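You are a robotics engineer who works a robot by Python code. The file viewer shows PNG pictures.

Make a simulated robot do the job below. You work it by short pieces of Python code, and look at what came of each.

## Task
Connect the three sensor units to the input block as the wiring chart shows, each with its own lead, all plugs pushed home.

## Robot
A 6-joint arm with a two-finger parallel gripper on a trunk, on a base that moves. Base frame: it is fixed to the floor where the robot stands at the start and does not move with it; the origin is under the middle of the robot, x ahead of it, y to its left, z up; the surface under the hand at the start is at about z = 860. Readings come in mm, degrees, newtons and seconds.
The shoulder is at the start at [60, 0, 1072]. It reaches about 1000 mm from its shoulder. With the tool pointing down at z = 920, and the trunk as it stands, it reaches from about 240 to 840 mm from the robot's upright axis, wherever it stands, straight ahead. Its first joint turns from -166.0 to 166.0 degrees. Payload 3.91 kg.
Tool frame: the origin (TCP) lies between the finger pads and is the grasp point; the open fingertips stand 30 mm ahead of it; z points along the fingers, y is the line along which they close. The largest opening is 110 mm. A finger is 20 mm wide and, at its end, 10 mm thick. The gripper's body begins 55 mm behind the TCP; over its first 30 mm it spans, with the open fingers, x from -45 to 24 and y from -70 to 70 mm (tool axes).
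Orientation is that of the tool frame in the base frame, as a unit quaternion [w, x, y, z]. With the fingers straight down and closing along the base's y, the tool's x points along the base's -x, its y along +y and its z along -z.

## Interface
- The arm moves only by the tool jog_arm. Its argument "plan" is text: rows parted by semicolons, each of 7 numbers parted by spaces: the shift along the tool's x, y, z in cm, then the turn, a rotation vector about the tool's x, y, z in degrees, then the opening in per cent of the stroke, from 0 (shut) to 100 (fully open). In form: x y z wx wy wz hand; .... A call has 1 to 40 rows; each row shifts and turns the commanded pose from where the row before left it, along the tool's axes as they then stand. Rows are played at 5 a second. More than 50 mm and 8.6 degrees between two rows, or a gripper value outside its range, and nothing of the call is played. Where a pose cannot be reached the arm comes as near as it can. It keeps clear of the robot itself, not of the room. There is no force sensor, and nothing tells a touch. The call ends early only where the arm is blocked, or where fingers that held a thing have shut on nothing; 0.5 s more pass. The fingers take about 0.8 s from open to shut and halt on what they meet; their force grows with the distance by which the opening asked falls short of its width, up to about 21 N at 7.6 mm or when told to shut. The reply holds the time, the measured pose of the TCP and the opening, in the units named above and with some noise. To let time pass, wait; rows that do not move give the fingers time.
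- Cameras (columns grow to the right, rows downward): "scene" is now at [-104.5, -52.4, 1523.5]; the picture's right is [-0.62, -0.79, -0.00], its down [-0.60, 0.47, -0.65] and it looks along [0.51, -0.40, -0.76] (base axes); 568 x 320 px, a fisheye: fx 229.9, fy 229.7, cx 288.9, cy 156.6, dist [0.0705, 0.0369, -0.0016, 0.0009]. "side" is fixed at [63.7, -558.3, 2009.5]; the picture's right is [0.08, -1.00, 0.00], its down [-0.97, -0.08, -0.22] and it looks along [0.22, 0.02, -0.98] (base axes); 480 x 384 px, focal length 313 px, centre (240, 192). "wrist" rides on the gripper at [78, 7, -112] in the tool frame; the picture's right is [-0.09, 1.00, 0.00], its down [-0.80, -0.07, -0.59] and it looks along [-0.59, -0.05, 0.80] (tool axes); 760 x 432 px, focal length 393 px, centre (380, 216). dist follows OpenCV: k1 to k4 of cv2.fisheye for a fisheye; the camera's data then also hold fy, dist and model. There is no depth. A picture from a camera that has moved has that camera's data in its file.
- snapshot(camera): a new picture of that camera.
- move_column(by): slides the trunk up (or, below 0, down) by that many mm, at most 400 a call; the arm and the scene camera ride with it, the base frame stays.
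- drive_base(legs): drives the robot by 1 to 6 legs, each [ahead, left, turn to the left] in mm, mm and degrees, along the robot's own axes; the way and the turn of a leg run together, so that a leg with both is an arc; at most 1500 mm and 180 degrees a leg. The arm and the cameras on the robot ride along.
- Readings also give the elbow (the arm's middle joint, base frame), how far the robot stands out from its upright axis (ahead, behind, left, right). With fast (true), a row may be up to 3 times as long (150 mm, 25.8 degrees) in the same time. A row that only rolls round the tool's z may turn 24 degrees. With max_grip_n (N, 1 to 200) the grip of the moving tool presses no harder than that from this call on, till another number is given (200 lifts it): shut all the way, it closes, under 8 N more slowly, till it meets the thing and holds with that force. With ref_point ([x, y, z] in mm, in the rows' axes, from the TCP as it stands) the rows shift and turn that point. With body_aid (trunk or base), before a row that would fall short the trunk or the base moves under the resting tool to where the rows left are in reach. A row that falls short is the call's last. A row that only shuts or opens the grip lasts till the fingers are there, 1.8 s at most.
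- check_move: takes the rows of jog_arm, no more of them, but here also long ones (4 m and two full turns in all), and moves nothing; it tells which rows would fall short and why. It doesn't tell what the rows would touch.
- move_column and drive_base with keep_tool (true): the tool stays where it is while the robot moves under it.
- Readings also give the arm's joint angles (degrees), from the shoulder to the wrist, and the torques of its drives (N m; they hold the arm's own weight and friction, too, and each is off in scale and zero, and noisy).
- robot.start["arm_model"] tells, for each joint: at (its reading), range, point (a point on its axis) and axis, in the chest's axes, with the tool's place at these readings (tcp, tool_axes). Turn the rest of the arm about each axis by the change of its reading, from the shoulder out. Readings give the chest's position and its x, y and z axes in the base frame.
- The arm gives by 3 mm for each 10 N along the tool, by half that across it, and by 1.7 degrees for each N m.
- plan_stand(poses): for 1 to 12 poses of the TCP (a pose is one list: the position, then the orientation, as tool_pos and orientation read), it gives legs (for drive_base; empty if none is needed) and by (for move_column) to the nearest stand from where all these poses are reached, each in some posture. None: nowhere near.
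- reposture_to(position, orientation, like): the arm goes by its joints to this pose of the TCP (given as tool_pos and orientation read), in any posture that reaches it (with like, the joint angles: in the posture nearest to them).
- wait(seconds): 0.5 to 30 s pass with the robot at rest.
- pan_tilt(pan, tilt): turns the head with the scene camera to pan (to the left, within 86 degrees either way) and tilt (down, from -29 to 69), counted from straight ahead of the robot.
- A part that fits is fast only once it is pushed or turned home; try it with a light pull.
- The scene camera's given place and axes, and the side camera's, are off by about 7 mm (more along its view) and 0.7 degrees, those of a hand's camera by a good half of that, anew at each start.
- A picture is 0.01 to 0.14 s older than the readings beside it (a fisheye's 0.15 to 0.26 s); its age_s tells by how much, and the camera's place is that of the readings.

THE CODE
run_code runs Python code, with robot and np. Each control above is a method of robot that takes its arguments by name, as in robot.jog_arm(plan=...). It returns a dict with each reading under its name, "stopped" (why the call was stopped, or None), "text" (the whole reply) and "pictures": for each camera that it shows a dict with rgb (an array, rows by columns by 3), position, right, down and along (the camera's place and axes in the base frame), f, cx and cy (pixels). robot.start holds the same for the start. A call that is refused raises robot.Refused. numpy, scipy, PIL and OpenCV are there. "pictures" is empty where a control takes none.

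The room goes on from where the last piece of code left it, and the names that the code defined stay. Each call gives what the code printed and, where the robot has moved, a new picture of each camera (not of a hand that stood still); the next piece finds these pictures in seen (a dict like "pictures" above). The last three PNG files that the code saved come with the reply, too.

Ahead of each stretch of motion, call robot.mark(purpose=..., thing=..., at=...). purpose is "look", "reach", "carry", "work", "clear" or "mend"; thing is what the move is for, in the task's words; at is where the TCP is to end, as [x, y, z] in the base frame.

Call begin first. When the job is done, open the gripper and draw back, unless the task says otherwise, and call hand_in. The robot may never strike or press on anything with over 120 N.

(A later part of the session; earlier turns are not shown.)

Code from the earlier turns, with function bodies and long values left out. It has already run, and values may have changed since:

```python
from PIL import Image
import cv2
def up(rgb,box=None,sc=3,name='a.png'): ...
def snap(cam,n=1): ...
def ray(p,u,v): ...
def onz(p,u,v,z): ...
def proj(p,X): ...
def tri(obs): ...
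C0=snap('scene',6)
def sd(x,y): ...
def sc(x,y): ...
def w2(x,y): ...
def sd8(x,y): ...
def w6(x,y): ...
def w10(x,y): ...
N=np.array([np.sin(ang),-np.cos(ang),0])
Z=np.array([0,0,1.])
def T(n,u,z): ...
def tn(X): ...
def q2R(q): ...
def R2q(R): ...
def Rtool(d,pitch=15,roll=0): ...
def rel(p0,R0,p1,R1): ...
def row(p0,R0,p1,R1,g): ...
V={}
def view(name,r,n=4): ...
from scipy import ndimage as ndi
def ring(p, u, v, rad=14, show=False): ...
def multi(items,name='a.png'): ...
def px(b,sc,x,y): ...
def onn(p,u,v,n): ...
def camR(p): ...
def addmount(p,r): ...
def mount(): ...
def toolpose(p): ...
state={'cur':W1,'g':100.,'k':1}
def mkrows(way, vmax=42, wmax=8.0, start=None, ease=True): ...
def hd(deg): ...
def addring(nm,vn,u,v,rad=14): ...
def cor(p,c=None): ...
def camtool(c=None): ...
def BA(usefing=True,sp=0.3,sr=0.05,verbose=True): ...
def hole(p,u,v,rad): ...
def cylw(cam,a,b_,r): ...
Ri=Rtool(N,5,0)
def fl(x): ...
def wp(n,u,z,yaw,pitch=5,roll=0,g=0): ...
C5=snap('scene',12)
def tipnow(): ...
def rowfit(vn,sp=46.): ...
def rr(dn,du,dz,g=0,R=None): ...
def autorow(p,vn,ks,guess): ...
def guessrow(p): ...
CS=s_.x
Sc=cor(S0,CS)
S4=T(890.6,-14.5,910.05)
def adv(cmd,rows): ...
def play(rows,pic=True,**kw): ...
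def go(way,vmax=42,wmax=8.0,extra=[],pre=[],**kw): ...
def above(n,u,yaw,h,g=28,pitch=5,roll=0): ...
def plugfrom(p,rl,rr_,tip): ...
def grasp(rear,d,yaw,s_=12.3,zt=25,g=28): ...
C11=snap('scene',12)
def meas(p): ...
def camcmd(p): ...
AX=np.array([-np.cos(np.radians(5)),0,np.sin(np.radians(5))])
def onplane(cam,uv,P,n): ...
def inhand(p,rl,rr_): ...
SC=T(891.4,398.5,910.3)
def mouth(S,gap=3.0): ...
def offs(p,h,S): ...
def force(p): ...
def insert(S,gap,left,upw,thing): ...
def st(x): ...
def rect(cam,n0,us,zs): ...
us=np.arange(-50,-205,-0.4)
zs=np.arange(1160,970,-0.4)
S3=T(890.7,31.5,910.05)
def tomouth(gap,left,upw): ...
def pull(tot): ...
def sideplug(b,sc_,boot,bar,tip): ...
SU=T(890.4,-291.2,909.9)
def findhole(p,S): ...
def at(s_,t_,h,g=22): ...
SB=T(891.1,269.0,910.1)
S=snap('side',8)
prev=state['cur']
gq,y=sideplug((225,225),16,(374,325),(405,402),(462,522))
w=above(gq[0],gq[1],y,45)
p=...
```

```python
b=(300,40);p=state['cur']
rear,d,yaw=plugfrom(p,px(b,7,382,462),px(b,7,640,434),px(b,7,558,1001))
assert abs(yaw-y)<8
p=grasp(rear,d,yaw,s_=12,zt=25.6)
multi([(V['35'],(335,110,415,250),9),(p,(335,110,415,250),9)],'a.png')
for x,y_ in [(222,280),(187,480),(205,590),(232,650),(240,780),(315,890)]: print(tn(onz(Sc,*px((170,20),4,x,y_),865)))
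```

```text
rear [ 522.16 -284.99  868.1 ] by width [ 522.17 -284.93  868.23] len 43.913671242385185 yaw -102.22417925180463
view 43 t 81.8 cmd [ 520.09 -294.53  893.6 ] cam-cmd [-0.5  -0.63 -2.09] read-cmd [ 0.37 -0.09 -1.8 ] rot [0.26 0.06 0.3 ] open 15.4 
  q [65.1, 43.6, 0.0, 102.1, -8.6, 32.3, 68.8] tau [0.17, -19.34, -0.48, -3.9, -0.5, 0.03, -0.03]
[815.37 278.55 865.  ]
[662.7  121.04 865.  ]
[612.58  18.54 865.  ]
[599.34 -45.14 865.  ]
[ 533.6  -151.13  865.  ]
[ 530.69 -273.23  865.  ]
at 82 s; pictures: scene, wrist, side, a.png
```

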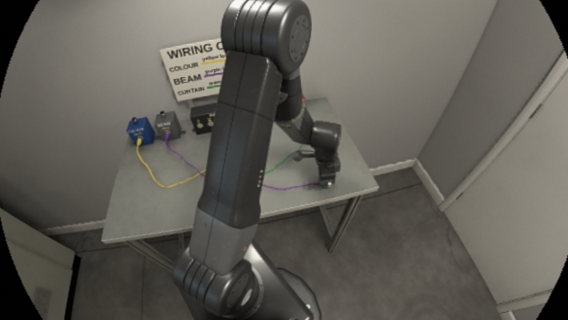

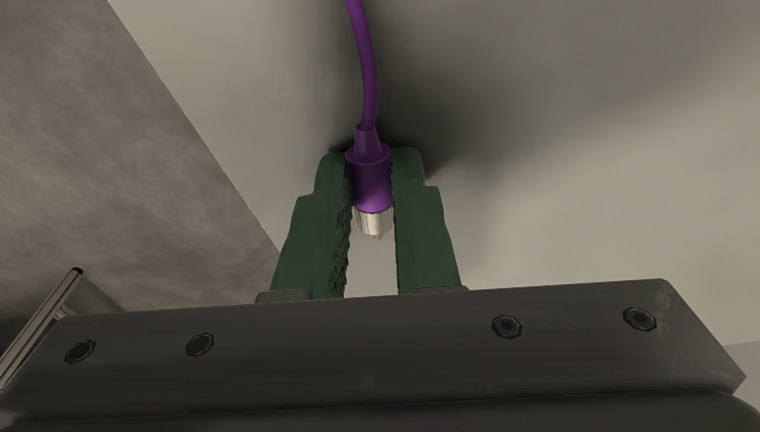

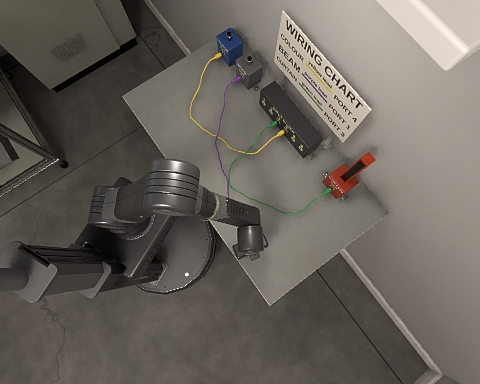

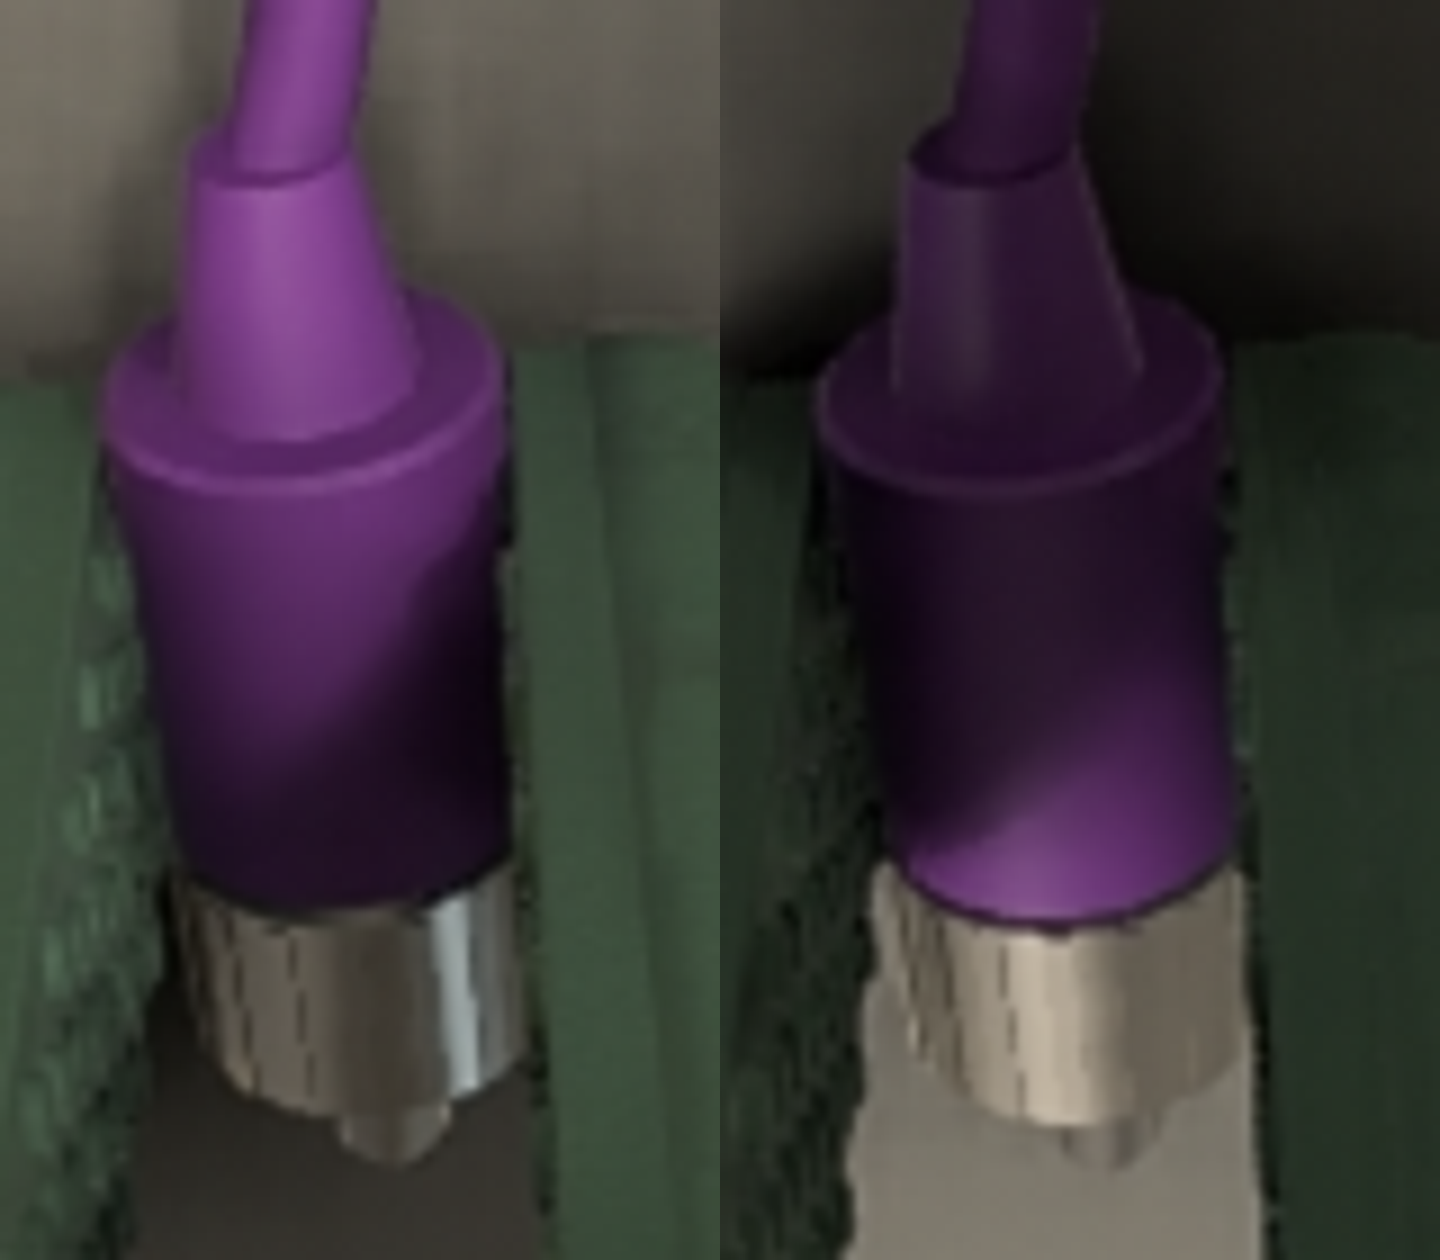

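```python
b=(335,110);pg=state['cur']
r6=inhand(pg,px(b,9,815-720,417),px(b,9,1224-720,367))
TIP=r6+43.3*AX;TIP[1]=0.15;print(TIP,proj(camtool(),TIP),px(b,9,1111-720,1170))
S1=T(890.8,123.4,910.05)
robot.mark(purpose='carry',thing='purple lead plug to port 1',at=fl(S1-Ri@TIP))
p=go([wp(528,-288,905,-94),wp(610,-205,985,-46),wp(700,-60,1005,-8),wp(778,85,968,0),wp(815,121,924,0),(S1-20*N+3*Z-Ri@TIP,Ri,0)],vmax=36,wmax=8)
print({k:proj(camtool(),v) for k,v in guessrow(p).items()})
h=findhole(p,S1);o_=offs(p,h,S1)
multi([(pg,(335,110,415,290),7),(p,(335,110,415,290),7)],'b.png')
```

```text
z0 23.442362521060176 rear [12.45  0.34 22.35] by width [11.77  0.25 23.7 ]
[-30.69   0.15  26.13] [378.07 239.6 ] [378.44 240.  ]
view 44 t 87.4 cmd [837.95 123.25 936.4 ] cam-cmd [-1.41 -0.07 -1.83] read-cmd [-1.55 -0.38 -2.5 ] rot [-0.14  0.24  0.14] open 15.4 
  q [11.1, 51.3, 0.0, 72.2, -1.2, 51.7, 14.1] tau [0.19, -24.75, -0.52, -6.92, -0.71, 0.05, 0.01]
{1: array([382.4 , 270.67]), 2: array([285.51, 277.24]), 3: array([190.69, 283.67]), 4: array([ 97.9 , 289.96]), 5: array([  7.06, 296.12]), 6: array([-81.89, 302.16])}
pred [382.71 271.42] found [383.14 271.22]
prior gap 21.02 left 0.22 up -1.46
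fused gap 21.62 left 0.54 up -0.80
at 87 s; pictures: scene, wrist, side, b.png
```

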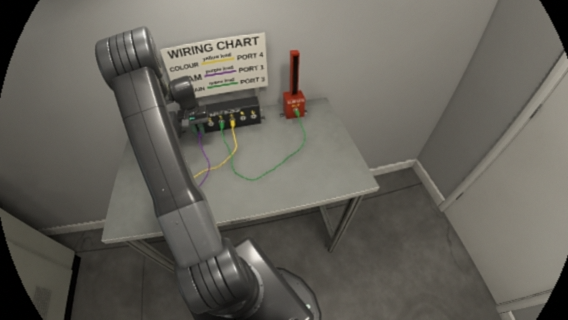

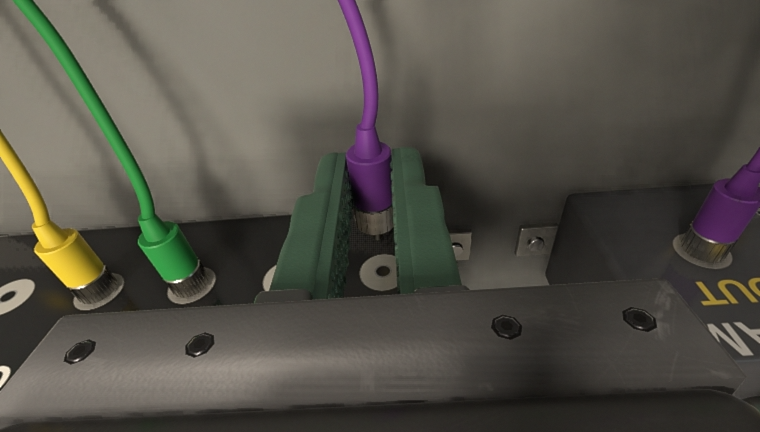

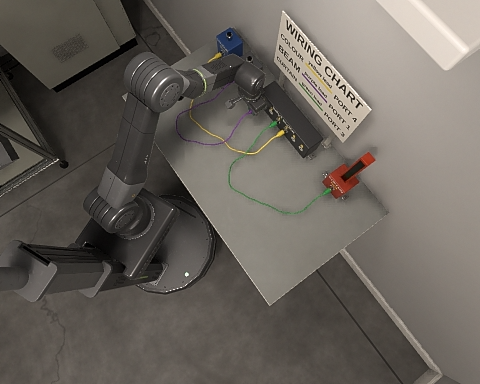

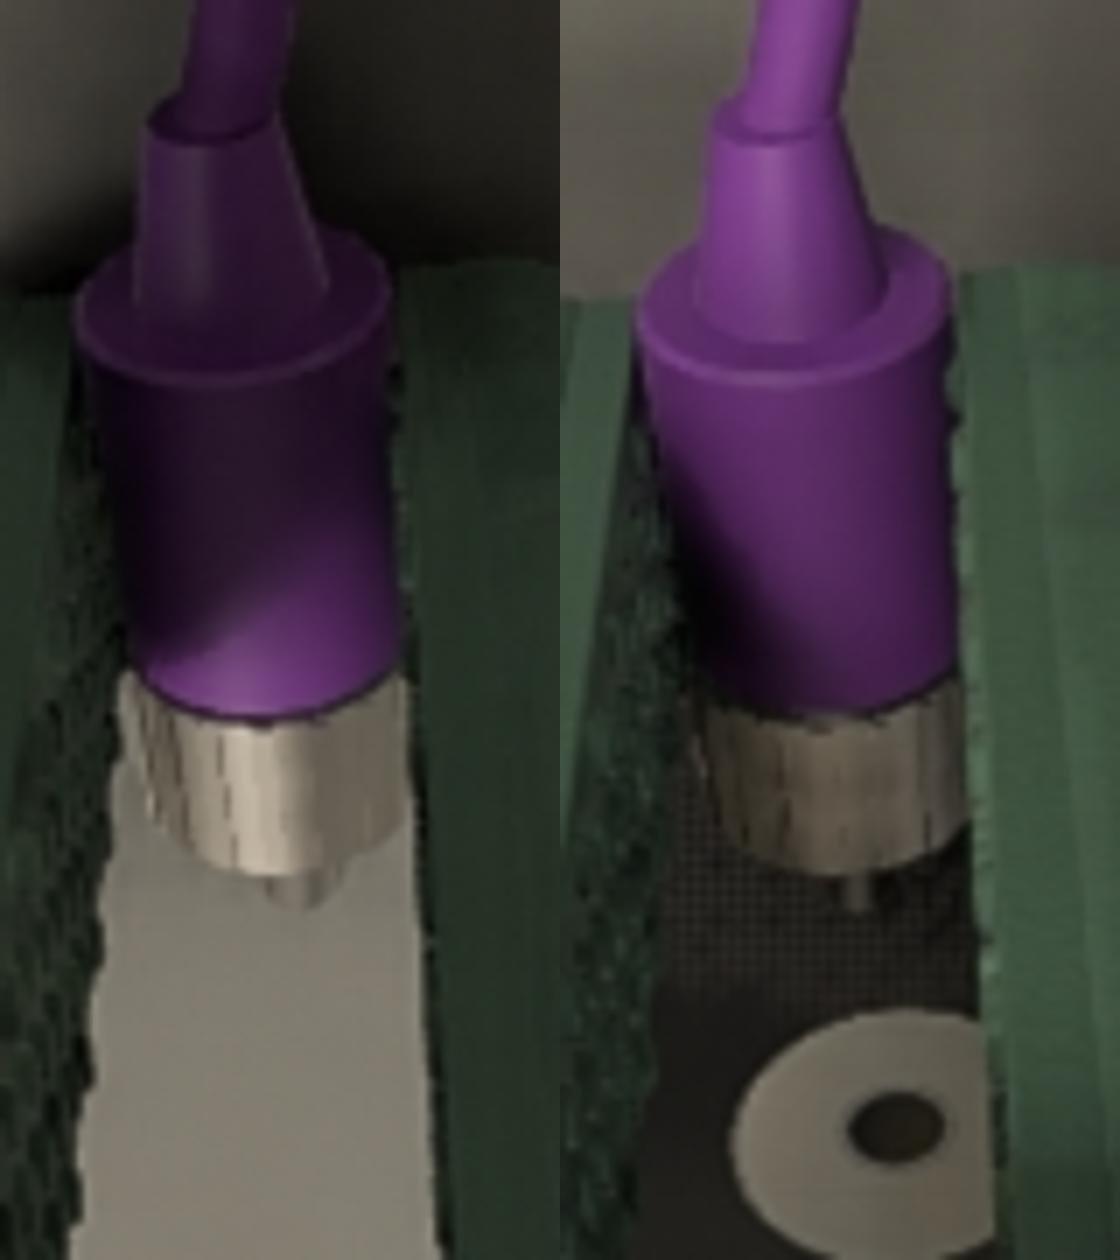

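```python
p=tomouth(o_[0]-0.7,o_[1],o_[2]-0.2);pm=p
h=findhole(p,S1);o_=offs(p,h,S1)
if abs(o_[1])<1.8 and abs(o_[2])<1.5 and 2<o_[0]<6:
    p=insert(S1,*o_,'purple lead plug into port 1')
multi([(pm,(335,110,425,300),7),(p,(335,110,425,300),7)],'a.png')
```

```text
view 45 t 88.4 cmd [855.87 123.79 935.4 ] cam-cmd [-0.64  0.27 -3.2 ] read-cmd [-0.5  0.6 -2.2] rot [-0.17  0.29  0.19] open 15.4 
  q [11.4, 53.3, 0.0, 68.2, -1.1, 53.8, 13.7] tau [-0.17, -25.52, -0.6, -7.0, -0.82, -0.14, 0.06]
pred [376.52 245.65] found [376.86 245.17]
prior gap 2.52 left -0.79 up -0.15
fused gap 2.99 left -0.79 up 0.33
view 46 t 89.2 cmd [862.36 123.   935.73] cam-cmd [-0.8   0.28 -1.05] read-cmd [-2.41  0.75 -2.13] rot [-0.24  0.55  0.06] open 15.4 
  q [11.6, 54.0, 0.0, 66.6, -0.9, 55.0, 13.3] tau [1.33, -26.99, -0.61, -9.01, -1.13, -0.69, 0.0]
force 2.744990281332973
view 47 t 90.1 cmd [876.36 123.   935.73] cam-cmd [-6.74  0.97 -1.33] read-cmd [-6.6   0.51 -1.83] rot [-0.08  1.21  0.15] open 15.4 
  q [11.9, 55.3, 0.0, 63.8, -0.8, 57.1, 13.0] tau [1.75, -27.83, -0.66, -14.68, -1.88, -4.14, 0.02]
force 17.991596442035963
tip in [11.25  0.46  0.08]
at 90 s; pictures: scene, wrist, side, a.png
```

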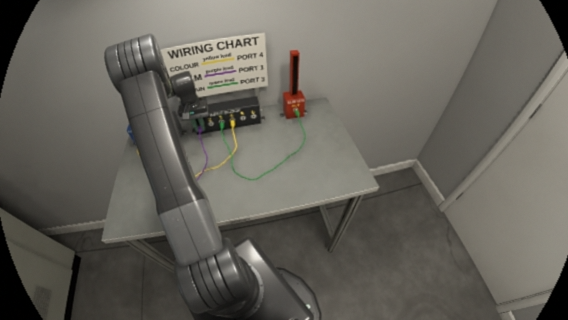

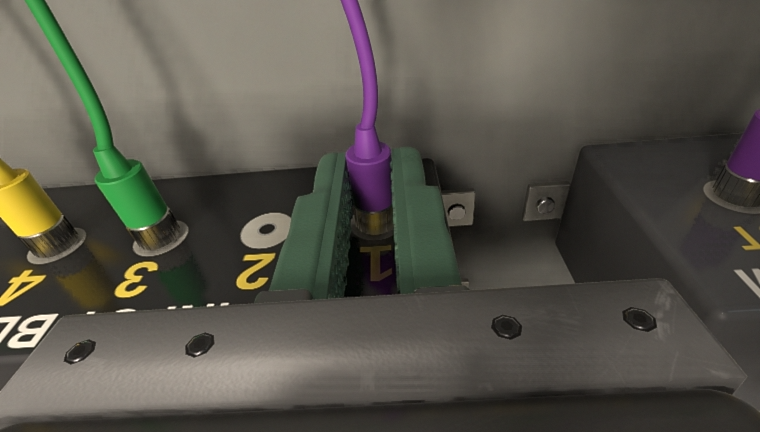

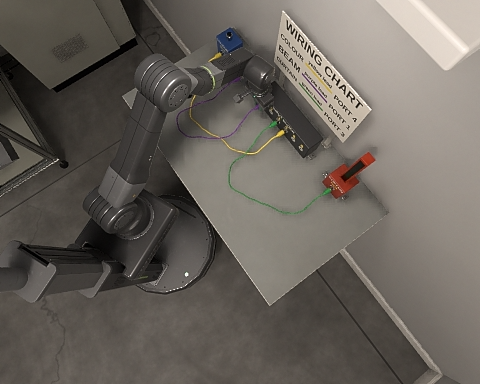

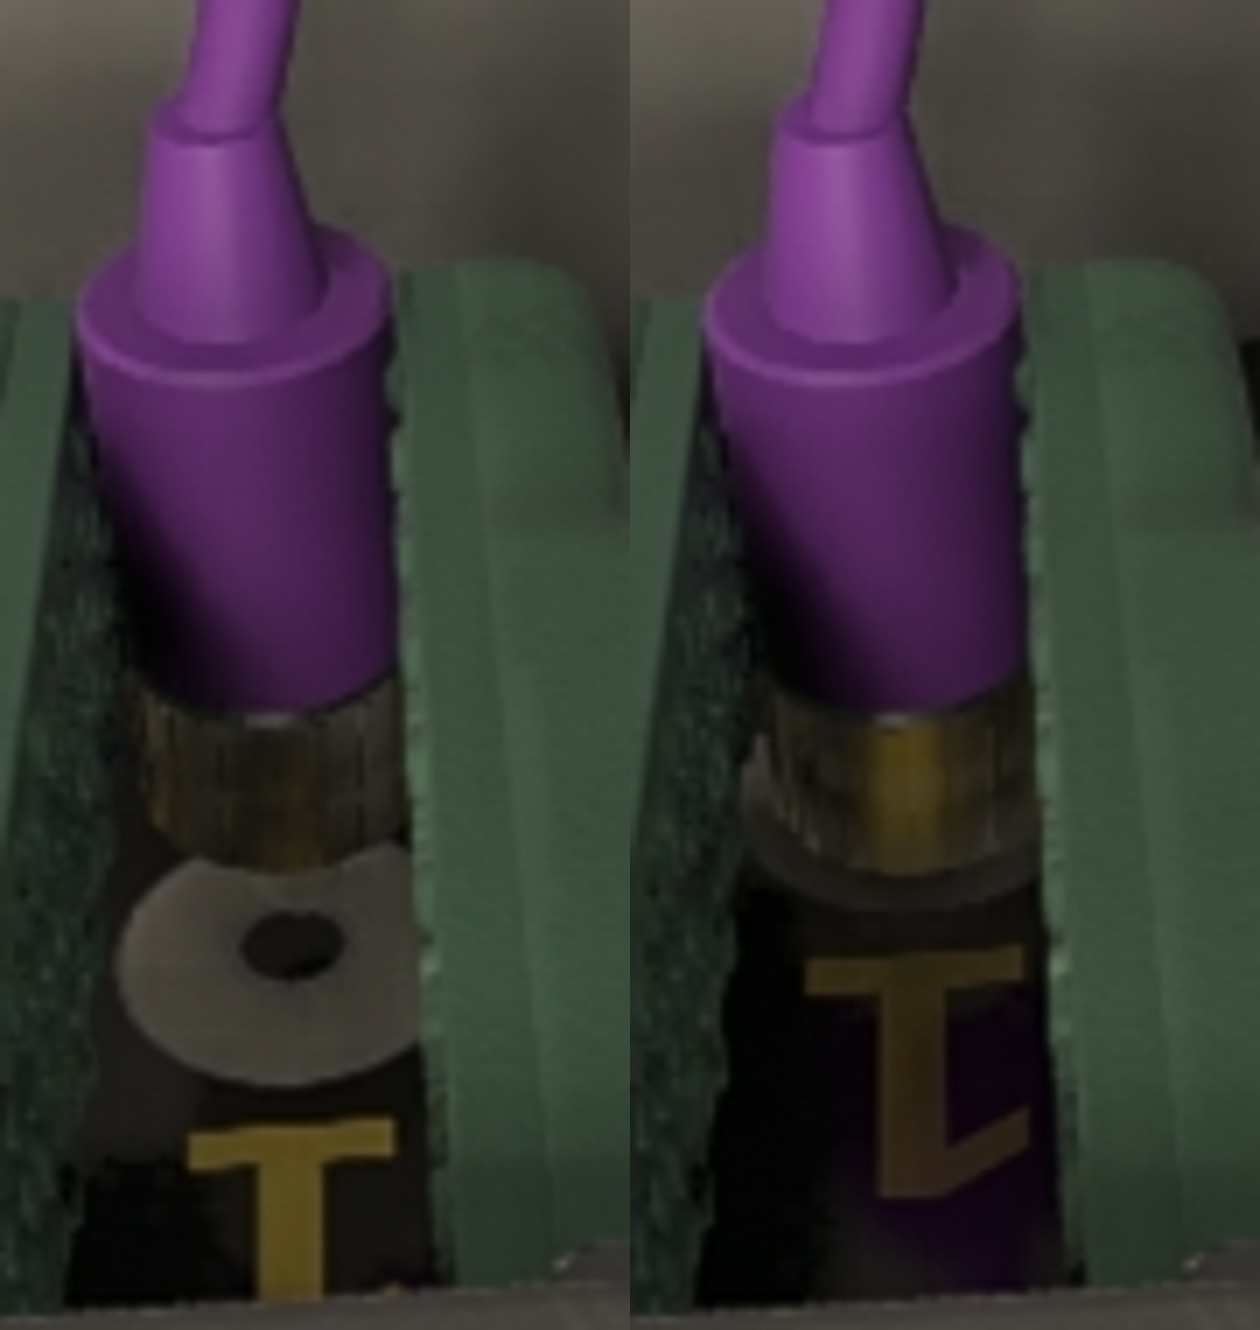

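```python
p=pull(9.2)
```

```text
view 48 t 90.8 cmd [867.16 123.   935.73] cam-cmd [ 0.83 -0.04 -0.93] read-cmd [ 2.32  0.49 -2.13] rot [-0.15  0.46  0.2 ] open 15.4 
  q [11.8, 54.7, 0.0, 65.0, -1.0, 55.7, 13.2] tau [1.33, -26.84, -0.6, -7.96, -1.08, -0.39, -0.01]
at 91 s; pictures: scene, wrist, side, a.png
```

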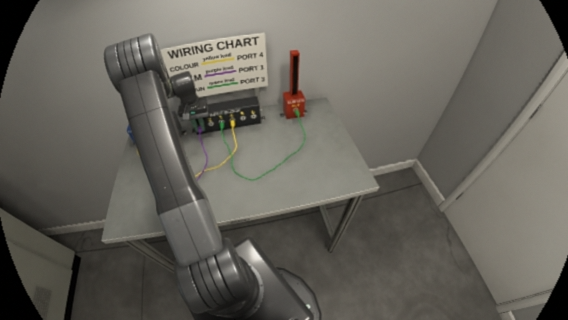

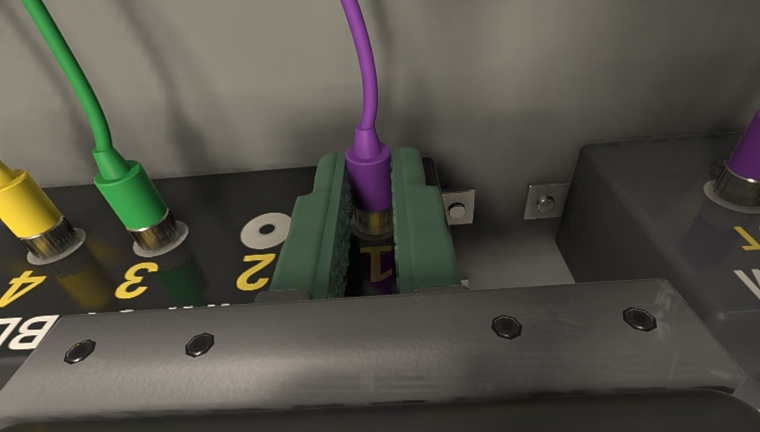

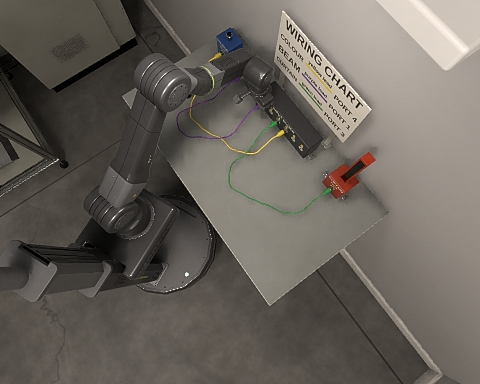

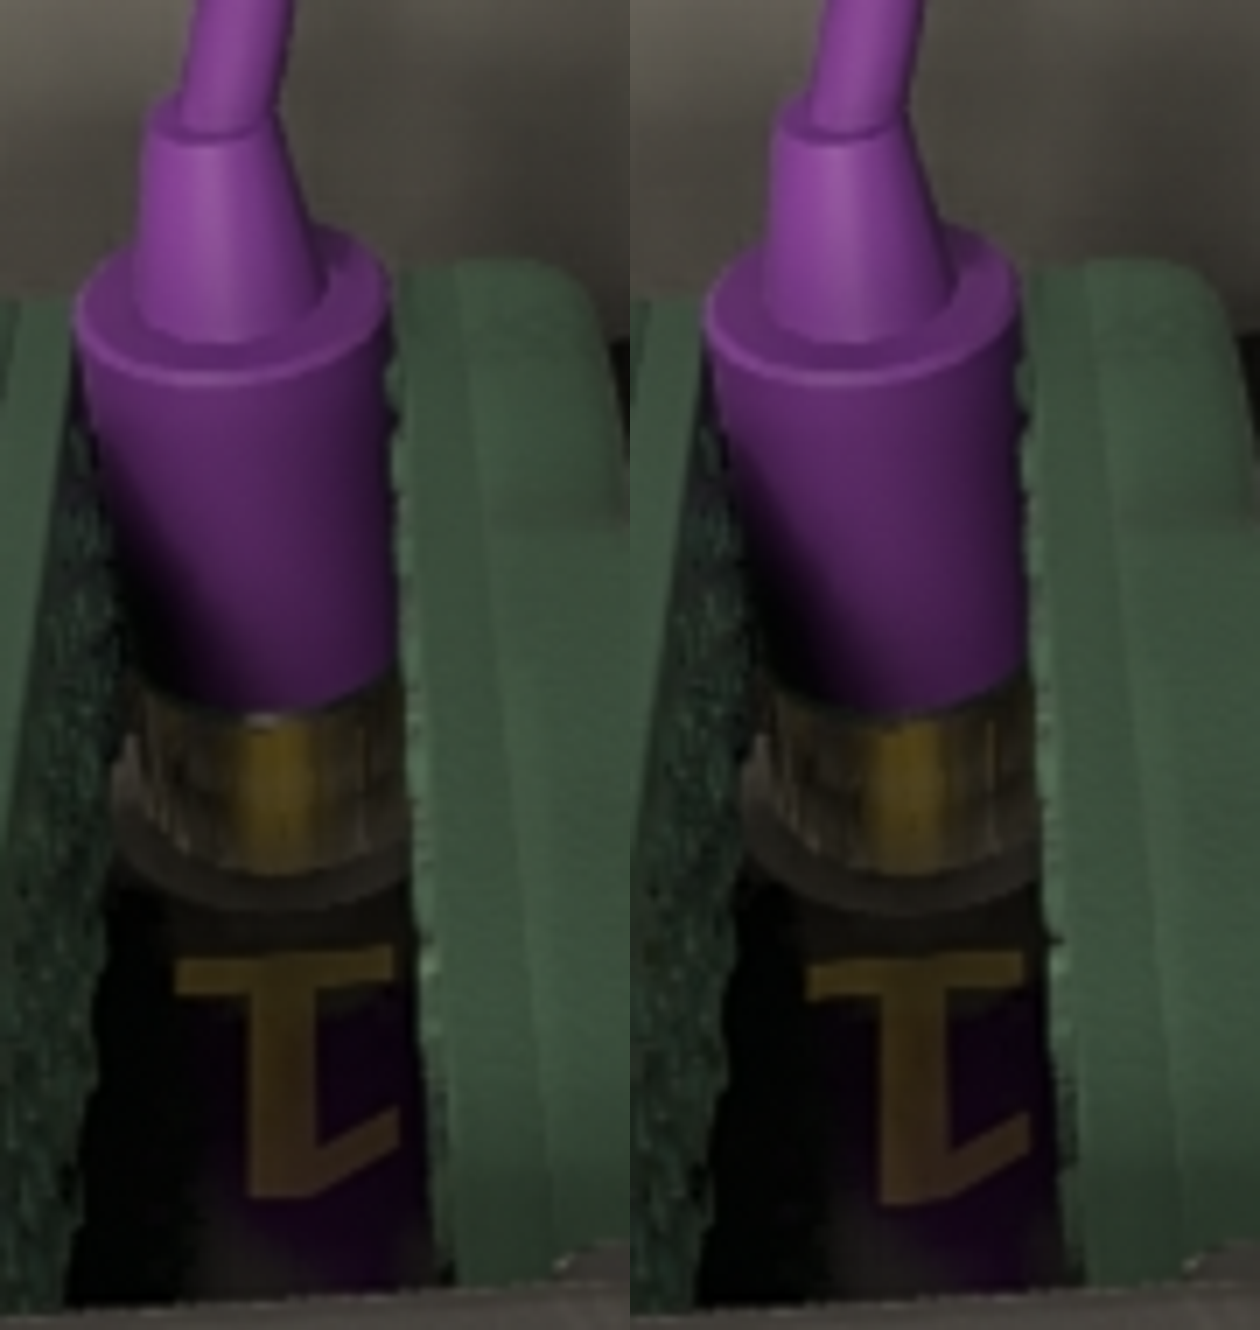

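```python
prev=state['cur'];p=play([rr(-1.2,0.3,0)])
multi([(prev,(335,110,425,300),7),(p,(335,110,425,300),7)],'a.png')
```

```text
view 49 t 91.2 cmd [865.96 123.3  935.73] cam-cmd [ 2.65 -0.35 -0.3 ] read-cmd [ 3.37  0.18 -2.33] rot [-0.21  0.01  0.23] open 15.4 
  q [11.7, 54.5, 0.0, 65.6, -1.1, 55.0, 13.3] tau [-1.08, -26.36, -0.61, -5.39, -0.39, 0.91, -0.01]
at 91 s; pictures: scene, wrist, side, a.png
```

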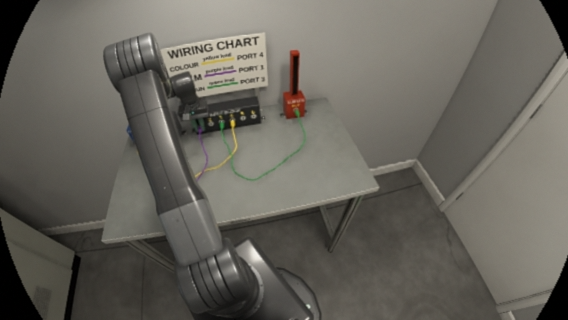

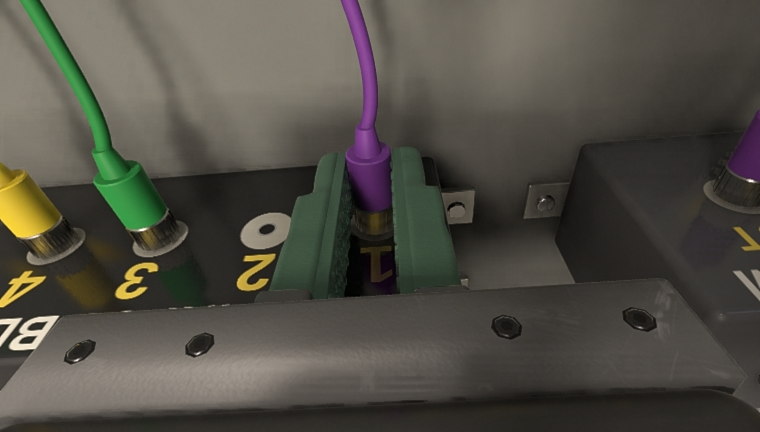

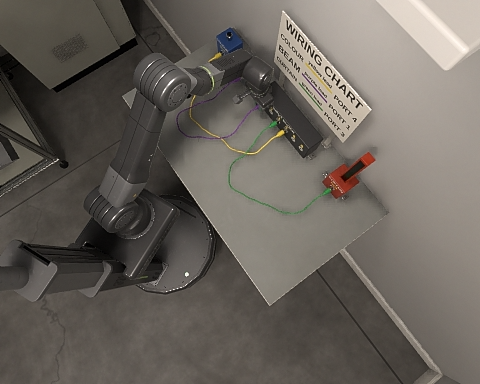

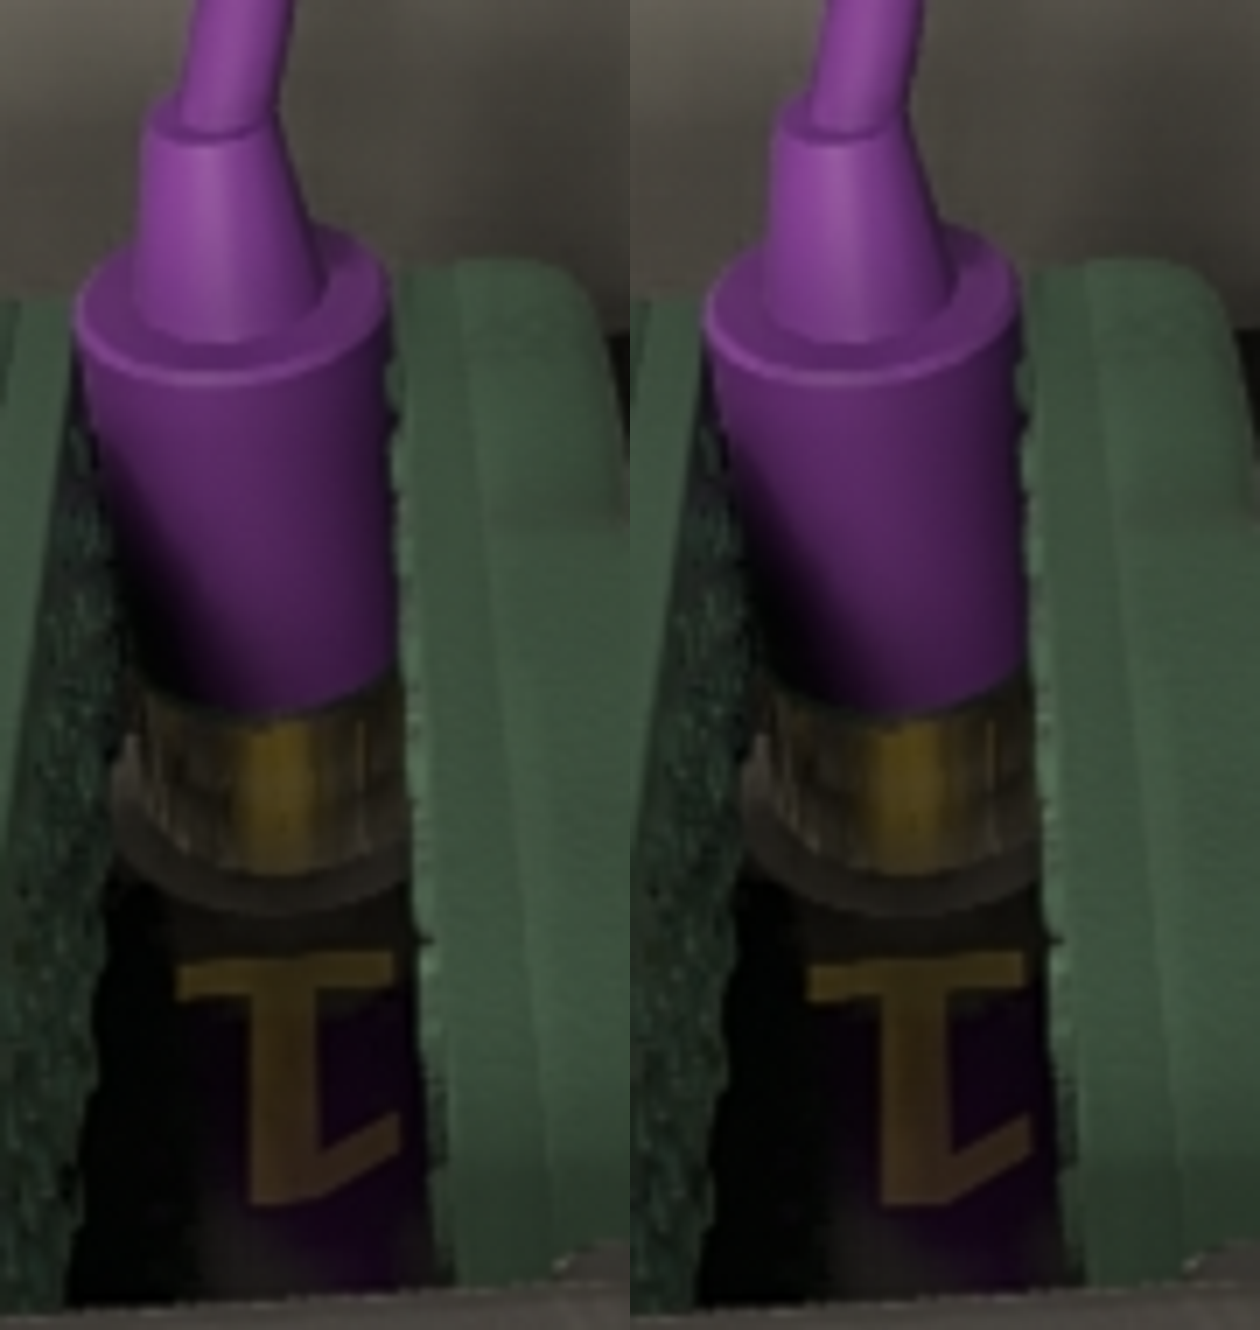

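```python
w=wp(735,55,1085,0,pitch=24,g=100)
robot.mark(purpose='clear',thing='input block and leads',at=fl(w[0]))
p=go([wp(861,123,950,0,g=30),wp(815,100,1015,0,pitch=12,g=65),w],vmax=40,wmax=8,pre=[rr(1.5,0,0,28)])
W=snap('wrist',8);Image.fromarray(W['rgb'].astype(np.uint8)).rotate(180).resize((1520,864),Image.LANCZOS).save('a.png')
c=camcmd(p);items=[]
for S_ in (SC,SB,S1,S3,S4,SU):
    uv=proj(c,S_-12*N);print(uv);items.append((W,(int(uv[0]-22),int(uv[1]-30),int(uv[0]+22),int(uv[1]+35)),6))
multi(items,'b.png')
S=snap('side',8);up(S['rgb'],(160,10,400,310),4,'c.png')
```

```text
view 50 t 93.5 cmd [ 724.02   55.   1109.67] cam-cmd [-0.52 -1.03 -0.91] read-cmd [-1.36 -2.3   0.13] rot [-0.12  0.12  0.03] open 110.0 
  q [15.0, 18.6, 0.0, 97.6, -5.6, 40.3, 12.9] tau [-0.17, -13.21, -0.63, -8.07, -0.9, -0.31, 0.04]
[765.36  83.93]
[617.08  95.8 ]
[455.55 108.9 ]
[356.29 117.05]
[307.36 121.02]
[ 23.53 144.27]
at 93 s; pictures: scene, wrist, side, a.png, b.png, c.png
```

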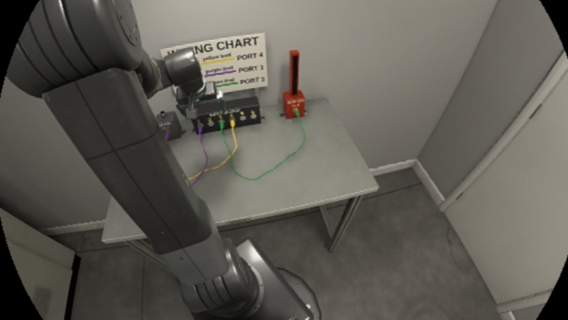

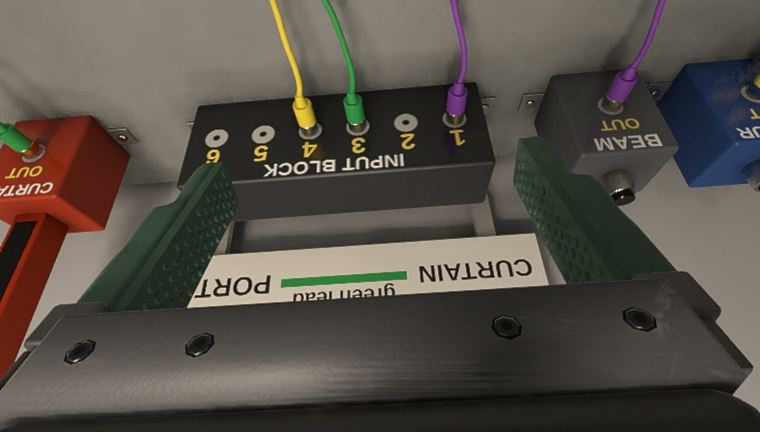

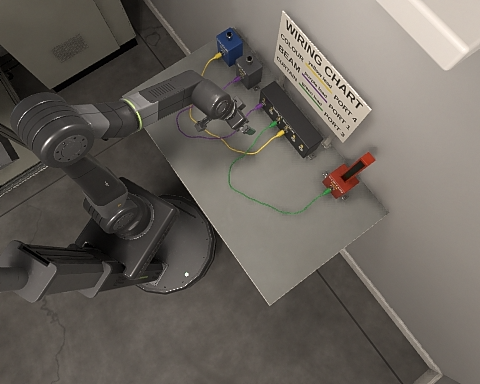

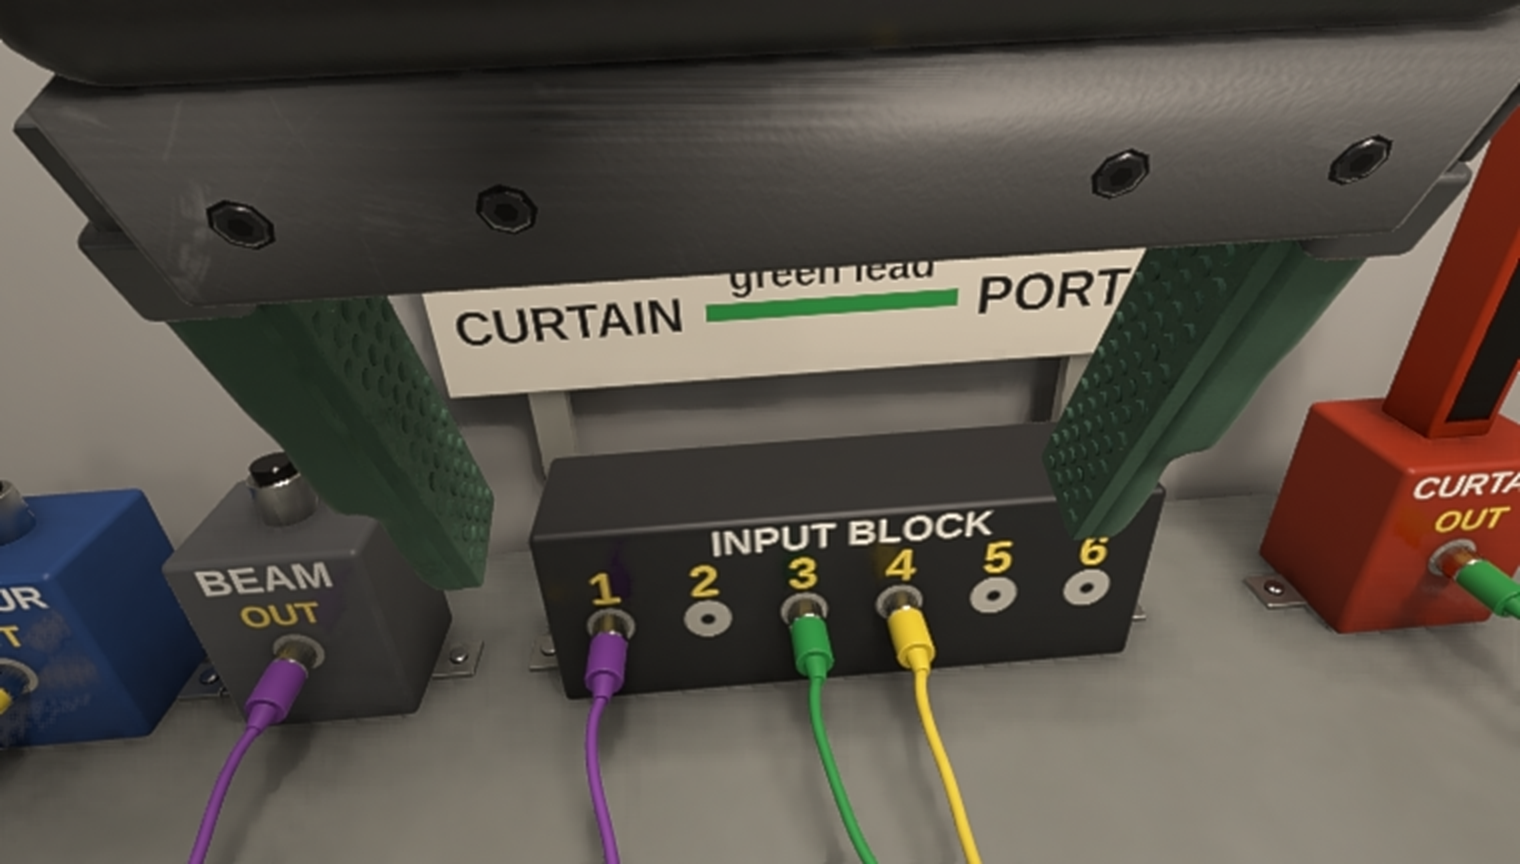

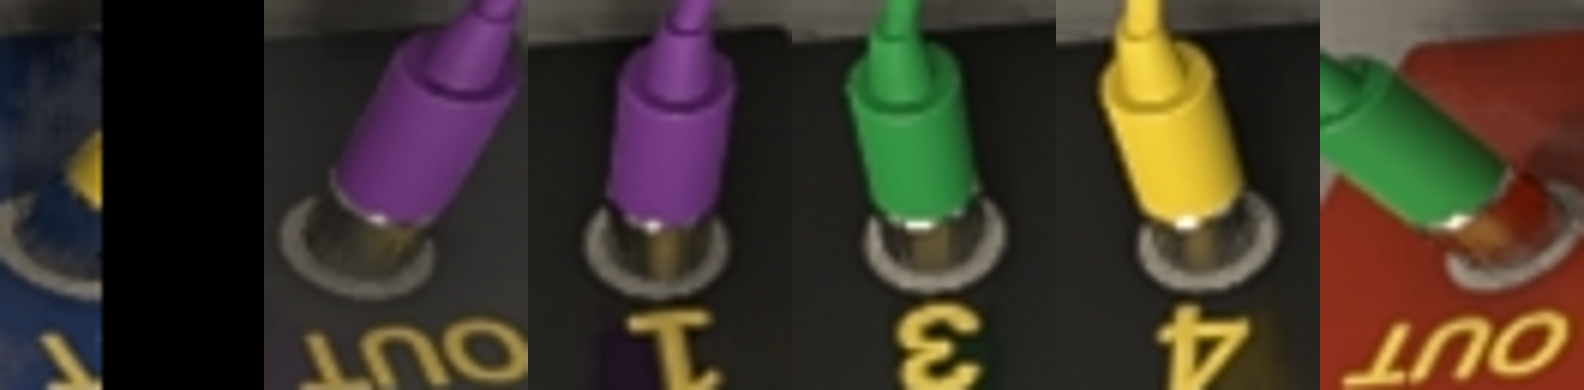

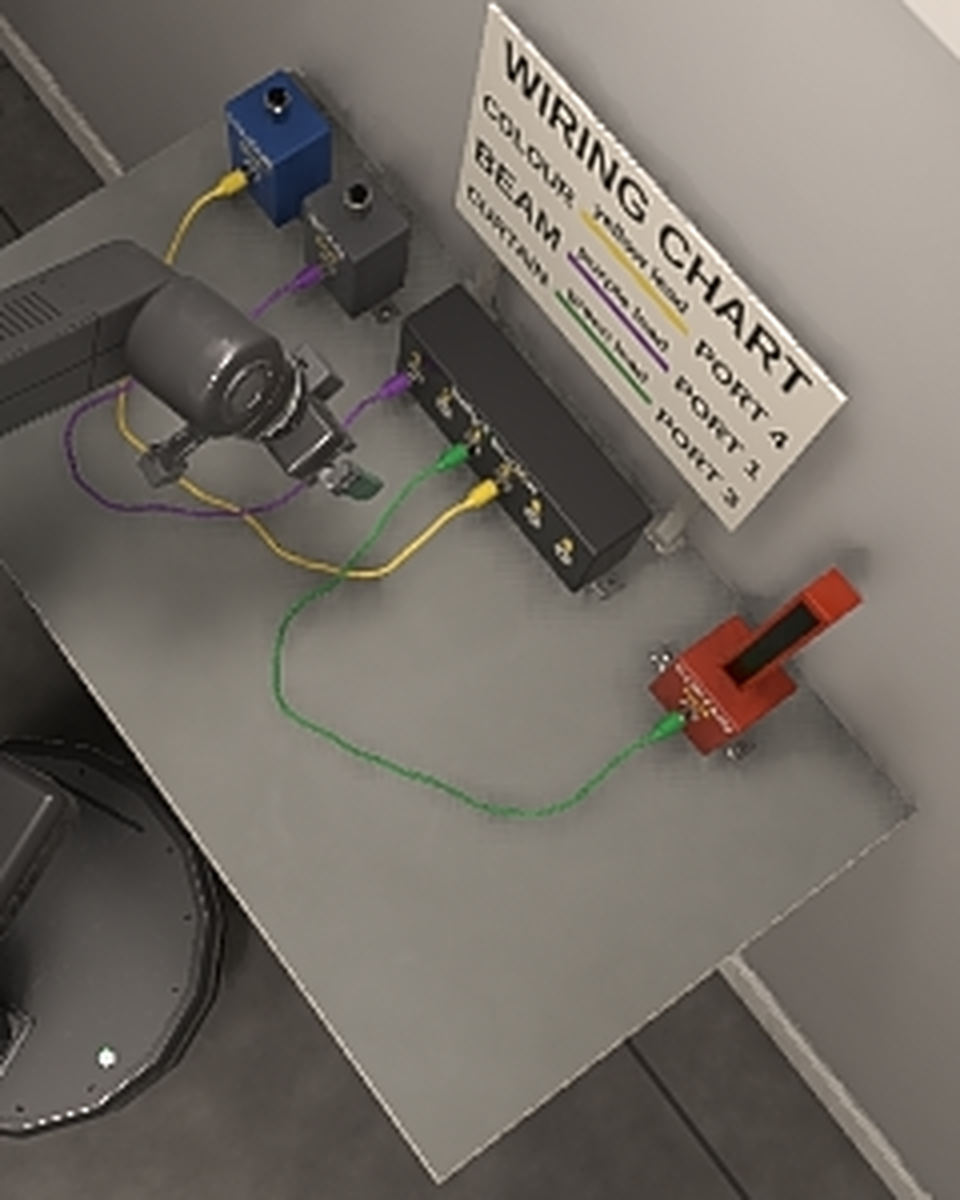

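```python
cw=camcmd(state['cur']);cw['rgb']=W['rgb']
gl={}
for k in range(1,7):
    cam=cw if k<6 else camcmd(V['10']);u0=-14.5+46*(4-k)
    cc=dict(cam);cc['rgb']=np.repeat((cam['rgb'][...,0]-cam['rgb'][...,2])[...,None],3,2)
    g=rect(cc,890.7,np.arange(u0+13,u0-13,-0.2),np.arange(947,921,-0.2));m=g>0.55*np.percentile(g,97)
    lab,n=ndi.label(m);m=lab==1+np.argmax(ndi.sum(m,lab,range(1,n+1)));ys,xs=np.where(m);gl[k]=m[ys.min():ys.max()+1,xs.min():xs.max()+1].astype(np.float32)
Cn=snap('scene',10)
ims=[rect(k,1000,us,zs) for k in (cor(S,CS),C0,C5,C11,Cn)]
for rn,yc in (('yellow',90),('purple',233),('green',377)):
    tot=np.zeros(6)
    for im in ims:
        patch=-im[yc-50:yc+50,262:338].astype(np.float32);sc_=[]
        for k in range(1,7):
            best=-1
            for H in (54,58,62):
                t=cv2.resize(gl[k],(int(gl[k].shape[1]*H/gl[k].shape[0]),H));cv=np.zeros((78,56),np.float32);y0=(78-H)//2;x0=(56-t.shape[1])//2;cv[y0:y0+H,x0:x0+t.shape[1]]=t
                for sg in (4,7): best=max(best,cv2.matchTemplate(patch,cv2.GaussianBlur(cv,(0,0),sg,borderType=cv2.BORDER_CONSTANT),cv2.TM_CCOEFF_NORMED).max())
            sc_.append(best)
        tot+=sc_;print(rn,np.array(sc_),1+np.argmax(sc_))
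    print(' =>',rn,tot/5,1+np.argmax(tot))
```

```text
yellow [0.72 0.65 0.71 0.89 0.71 0.73] 4
yellow [0.88 0.91 0.92 0.98 0.94 0.95] 4
yellow [0.84 0.84 0.8  0.95 0.89 0.91] 4
yellow [0.88 0.88 0.88 0.97 0.9  0.91] 4
yellow [0.84 0.84 0.8  0.95 0.9  0.92] 4
 => yellow [0.83 0.82 0.82 0.95 0.87 0.88] 4
purple [0.95 0.8  0.86 0.68 0.76 0.65] 1
purple [0.97 0.94 0.94 0.8  0.89 0.82] 1
purple [0.95 0.87 0.8  0.76 0.9  0.84] 1
purple [0.94 0.84 0.78 0.72 0.92 0.85] 1
purple [0.94 0.86 0.77 0.72 0.89 0.82] 1
 => purple [0.95 0.86 0.83 0.74 0.87 0.79] 1
green [0.86 0.88 0.93 0.76 0.84 0.78] 3
green [0.91 0.94 0.97 0.9  0.91 0.87] 3
green [0.92 0.93 0.89 0.8  0.93 0.87] 5
green [0.92 0.94 0.92 0.84 0.93 0.88] 2
green [0.92 0.92 0.88 0.79 0.92 0.86] 2
 => green [0.91 0.92 0.92 0.82 0.91 0.85] 2
at 93 s; pictures: none, as the robot has not moved
```

```python
w=wp(720,5,1105,0,pitch=24,g=100)
robot.mark(purpose='look',thing='wiring chart',at=fl(w[0]))
p=go([w],vmax=40)
Image.fromarray(p['rgb'].astype(np.uint8)).rotate(180).resize((1520,864),Image.LANCZOS).save('a.png')
```

```text
view 51 t 94.5 cmd [ 709.02    5.   1129.67] cam-cmd [ 1.39 -0.22 -2.02] read-cmd [ 1.99 -0.93 -1.87] rot [-0.24  0.31  0.02] open 110.0 
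  q [22.0, 15.9, 0.0, 96.6, -1.1, 43.7, 3.0] tau [-0.29, -12.09, -0.61, -7.96, -0.87, -0.48, 0.04]
at 95 s; pictures: scene, wrist, side, a.png
```

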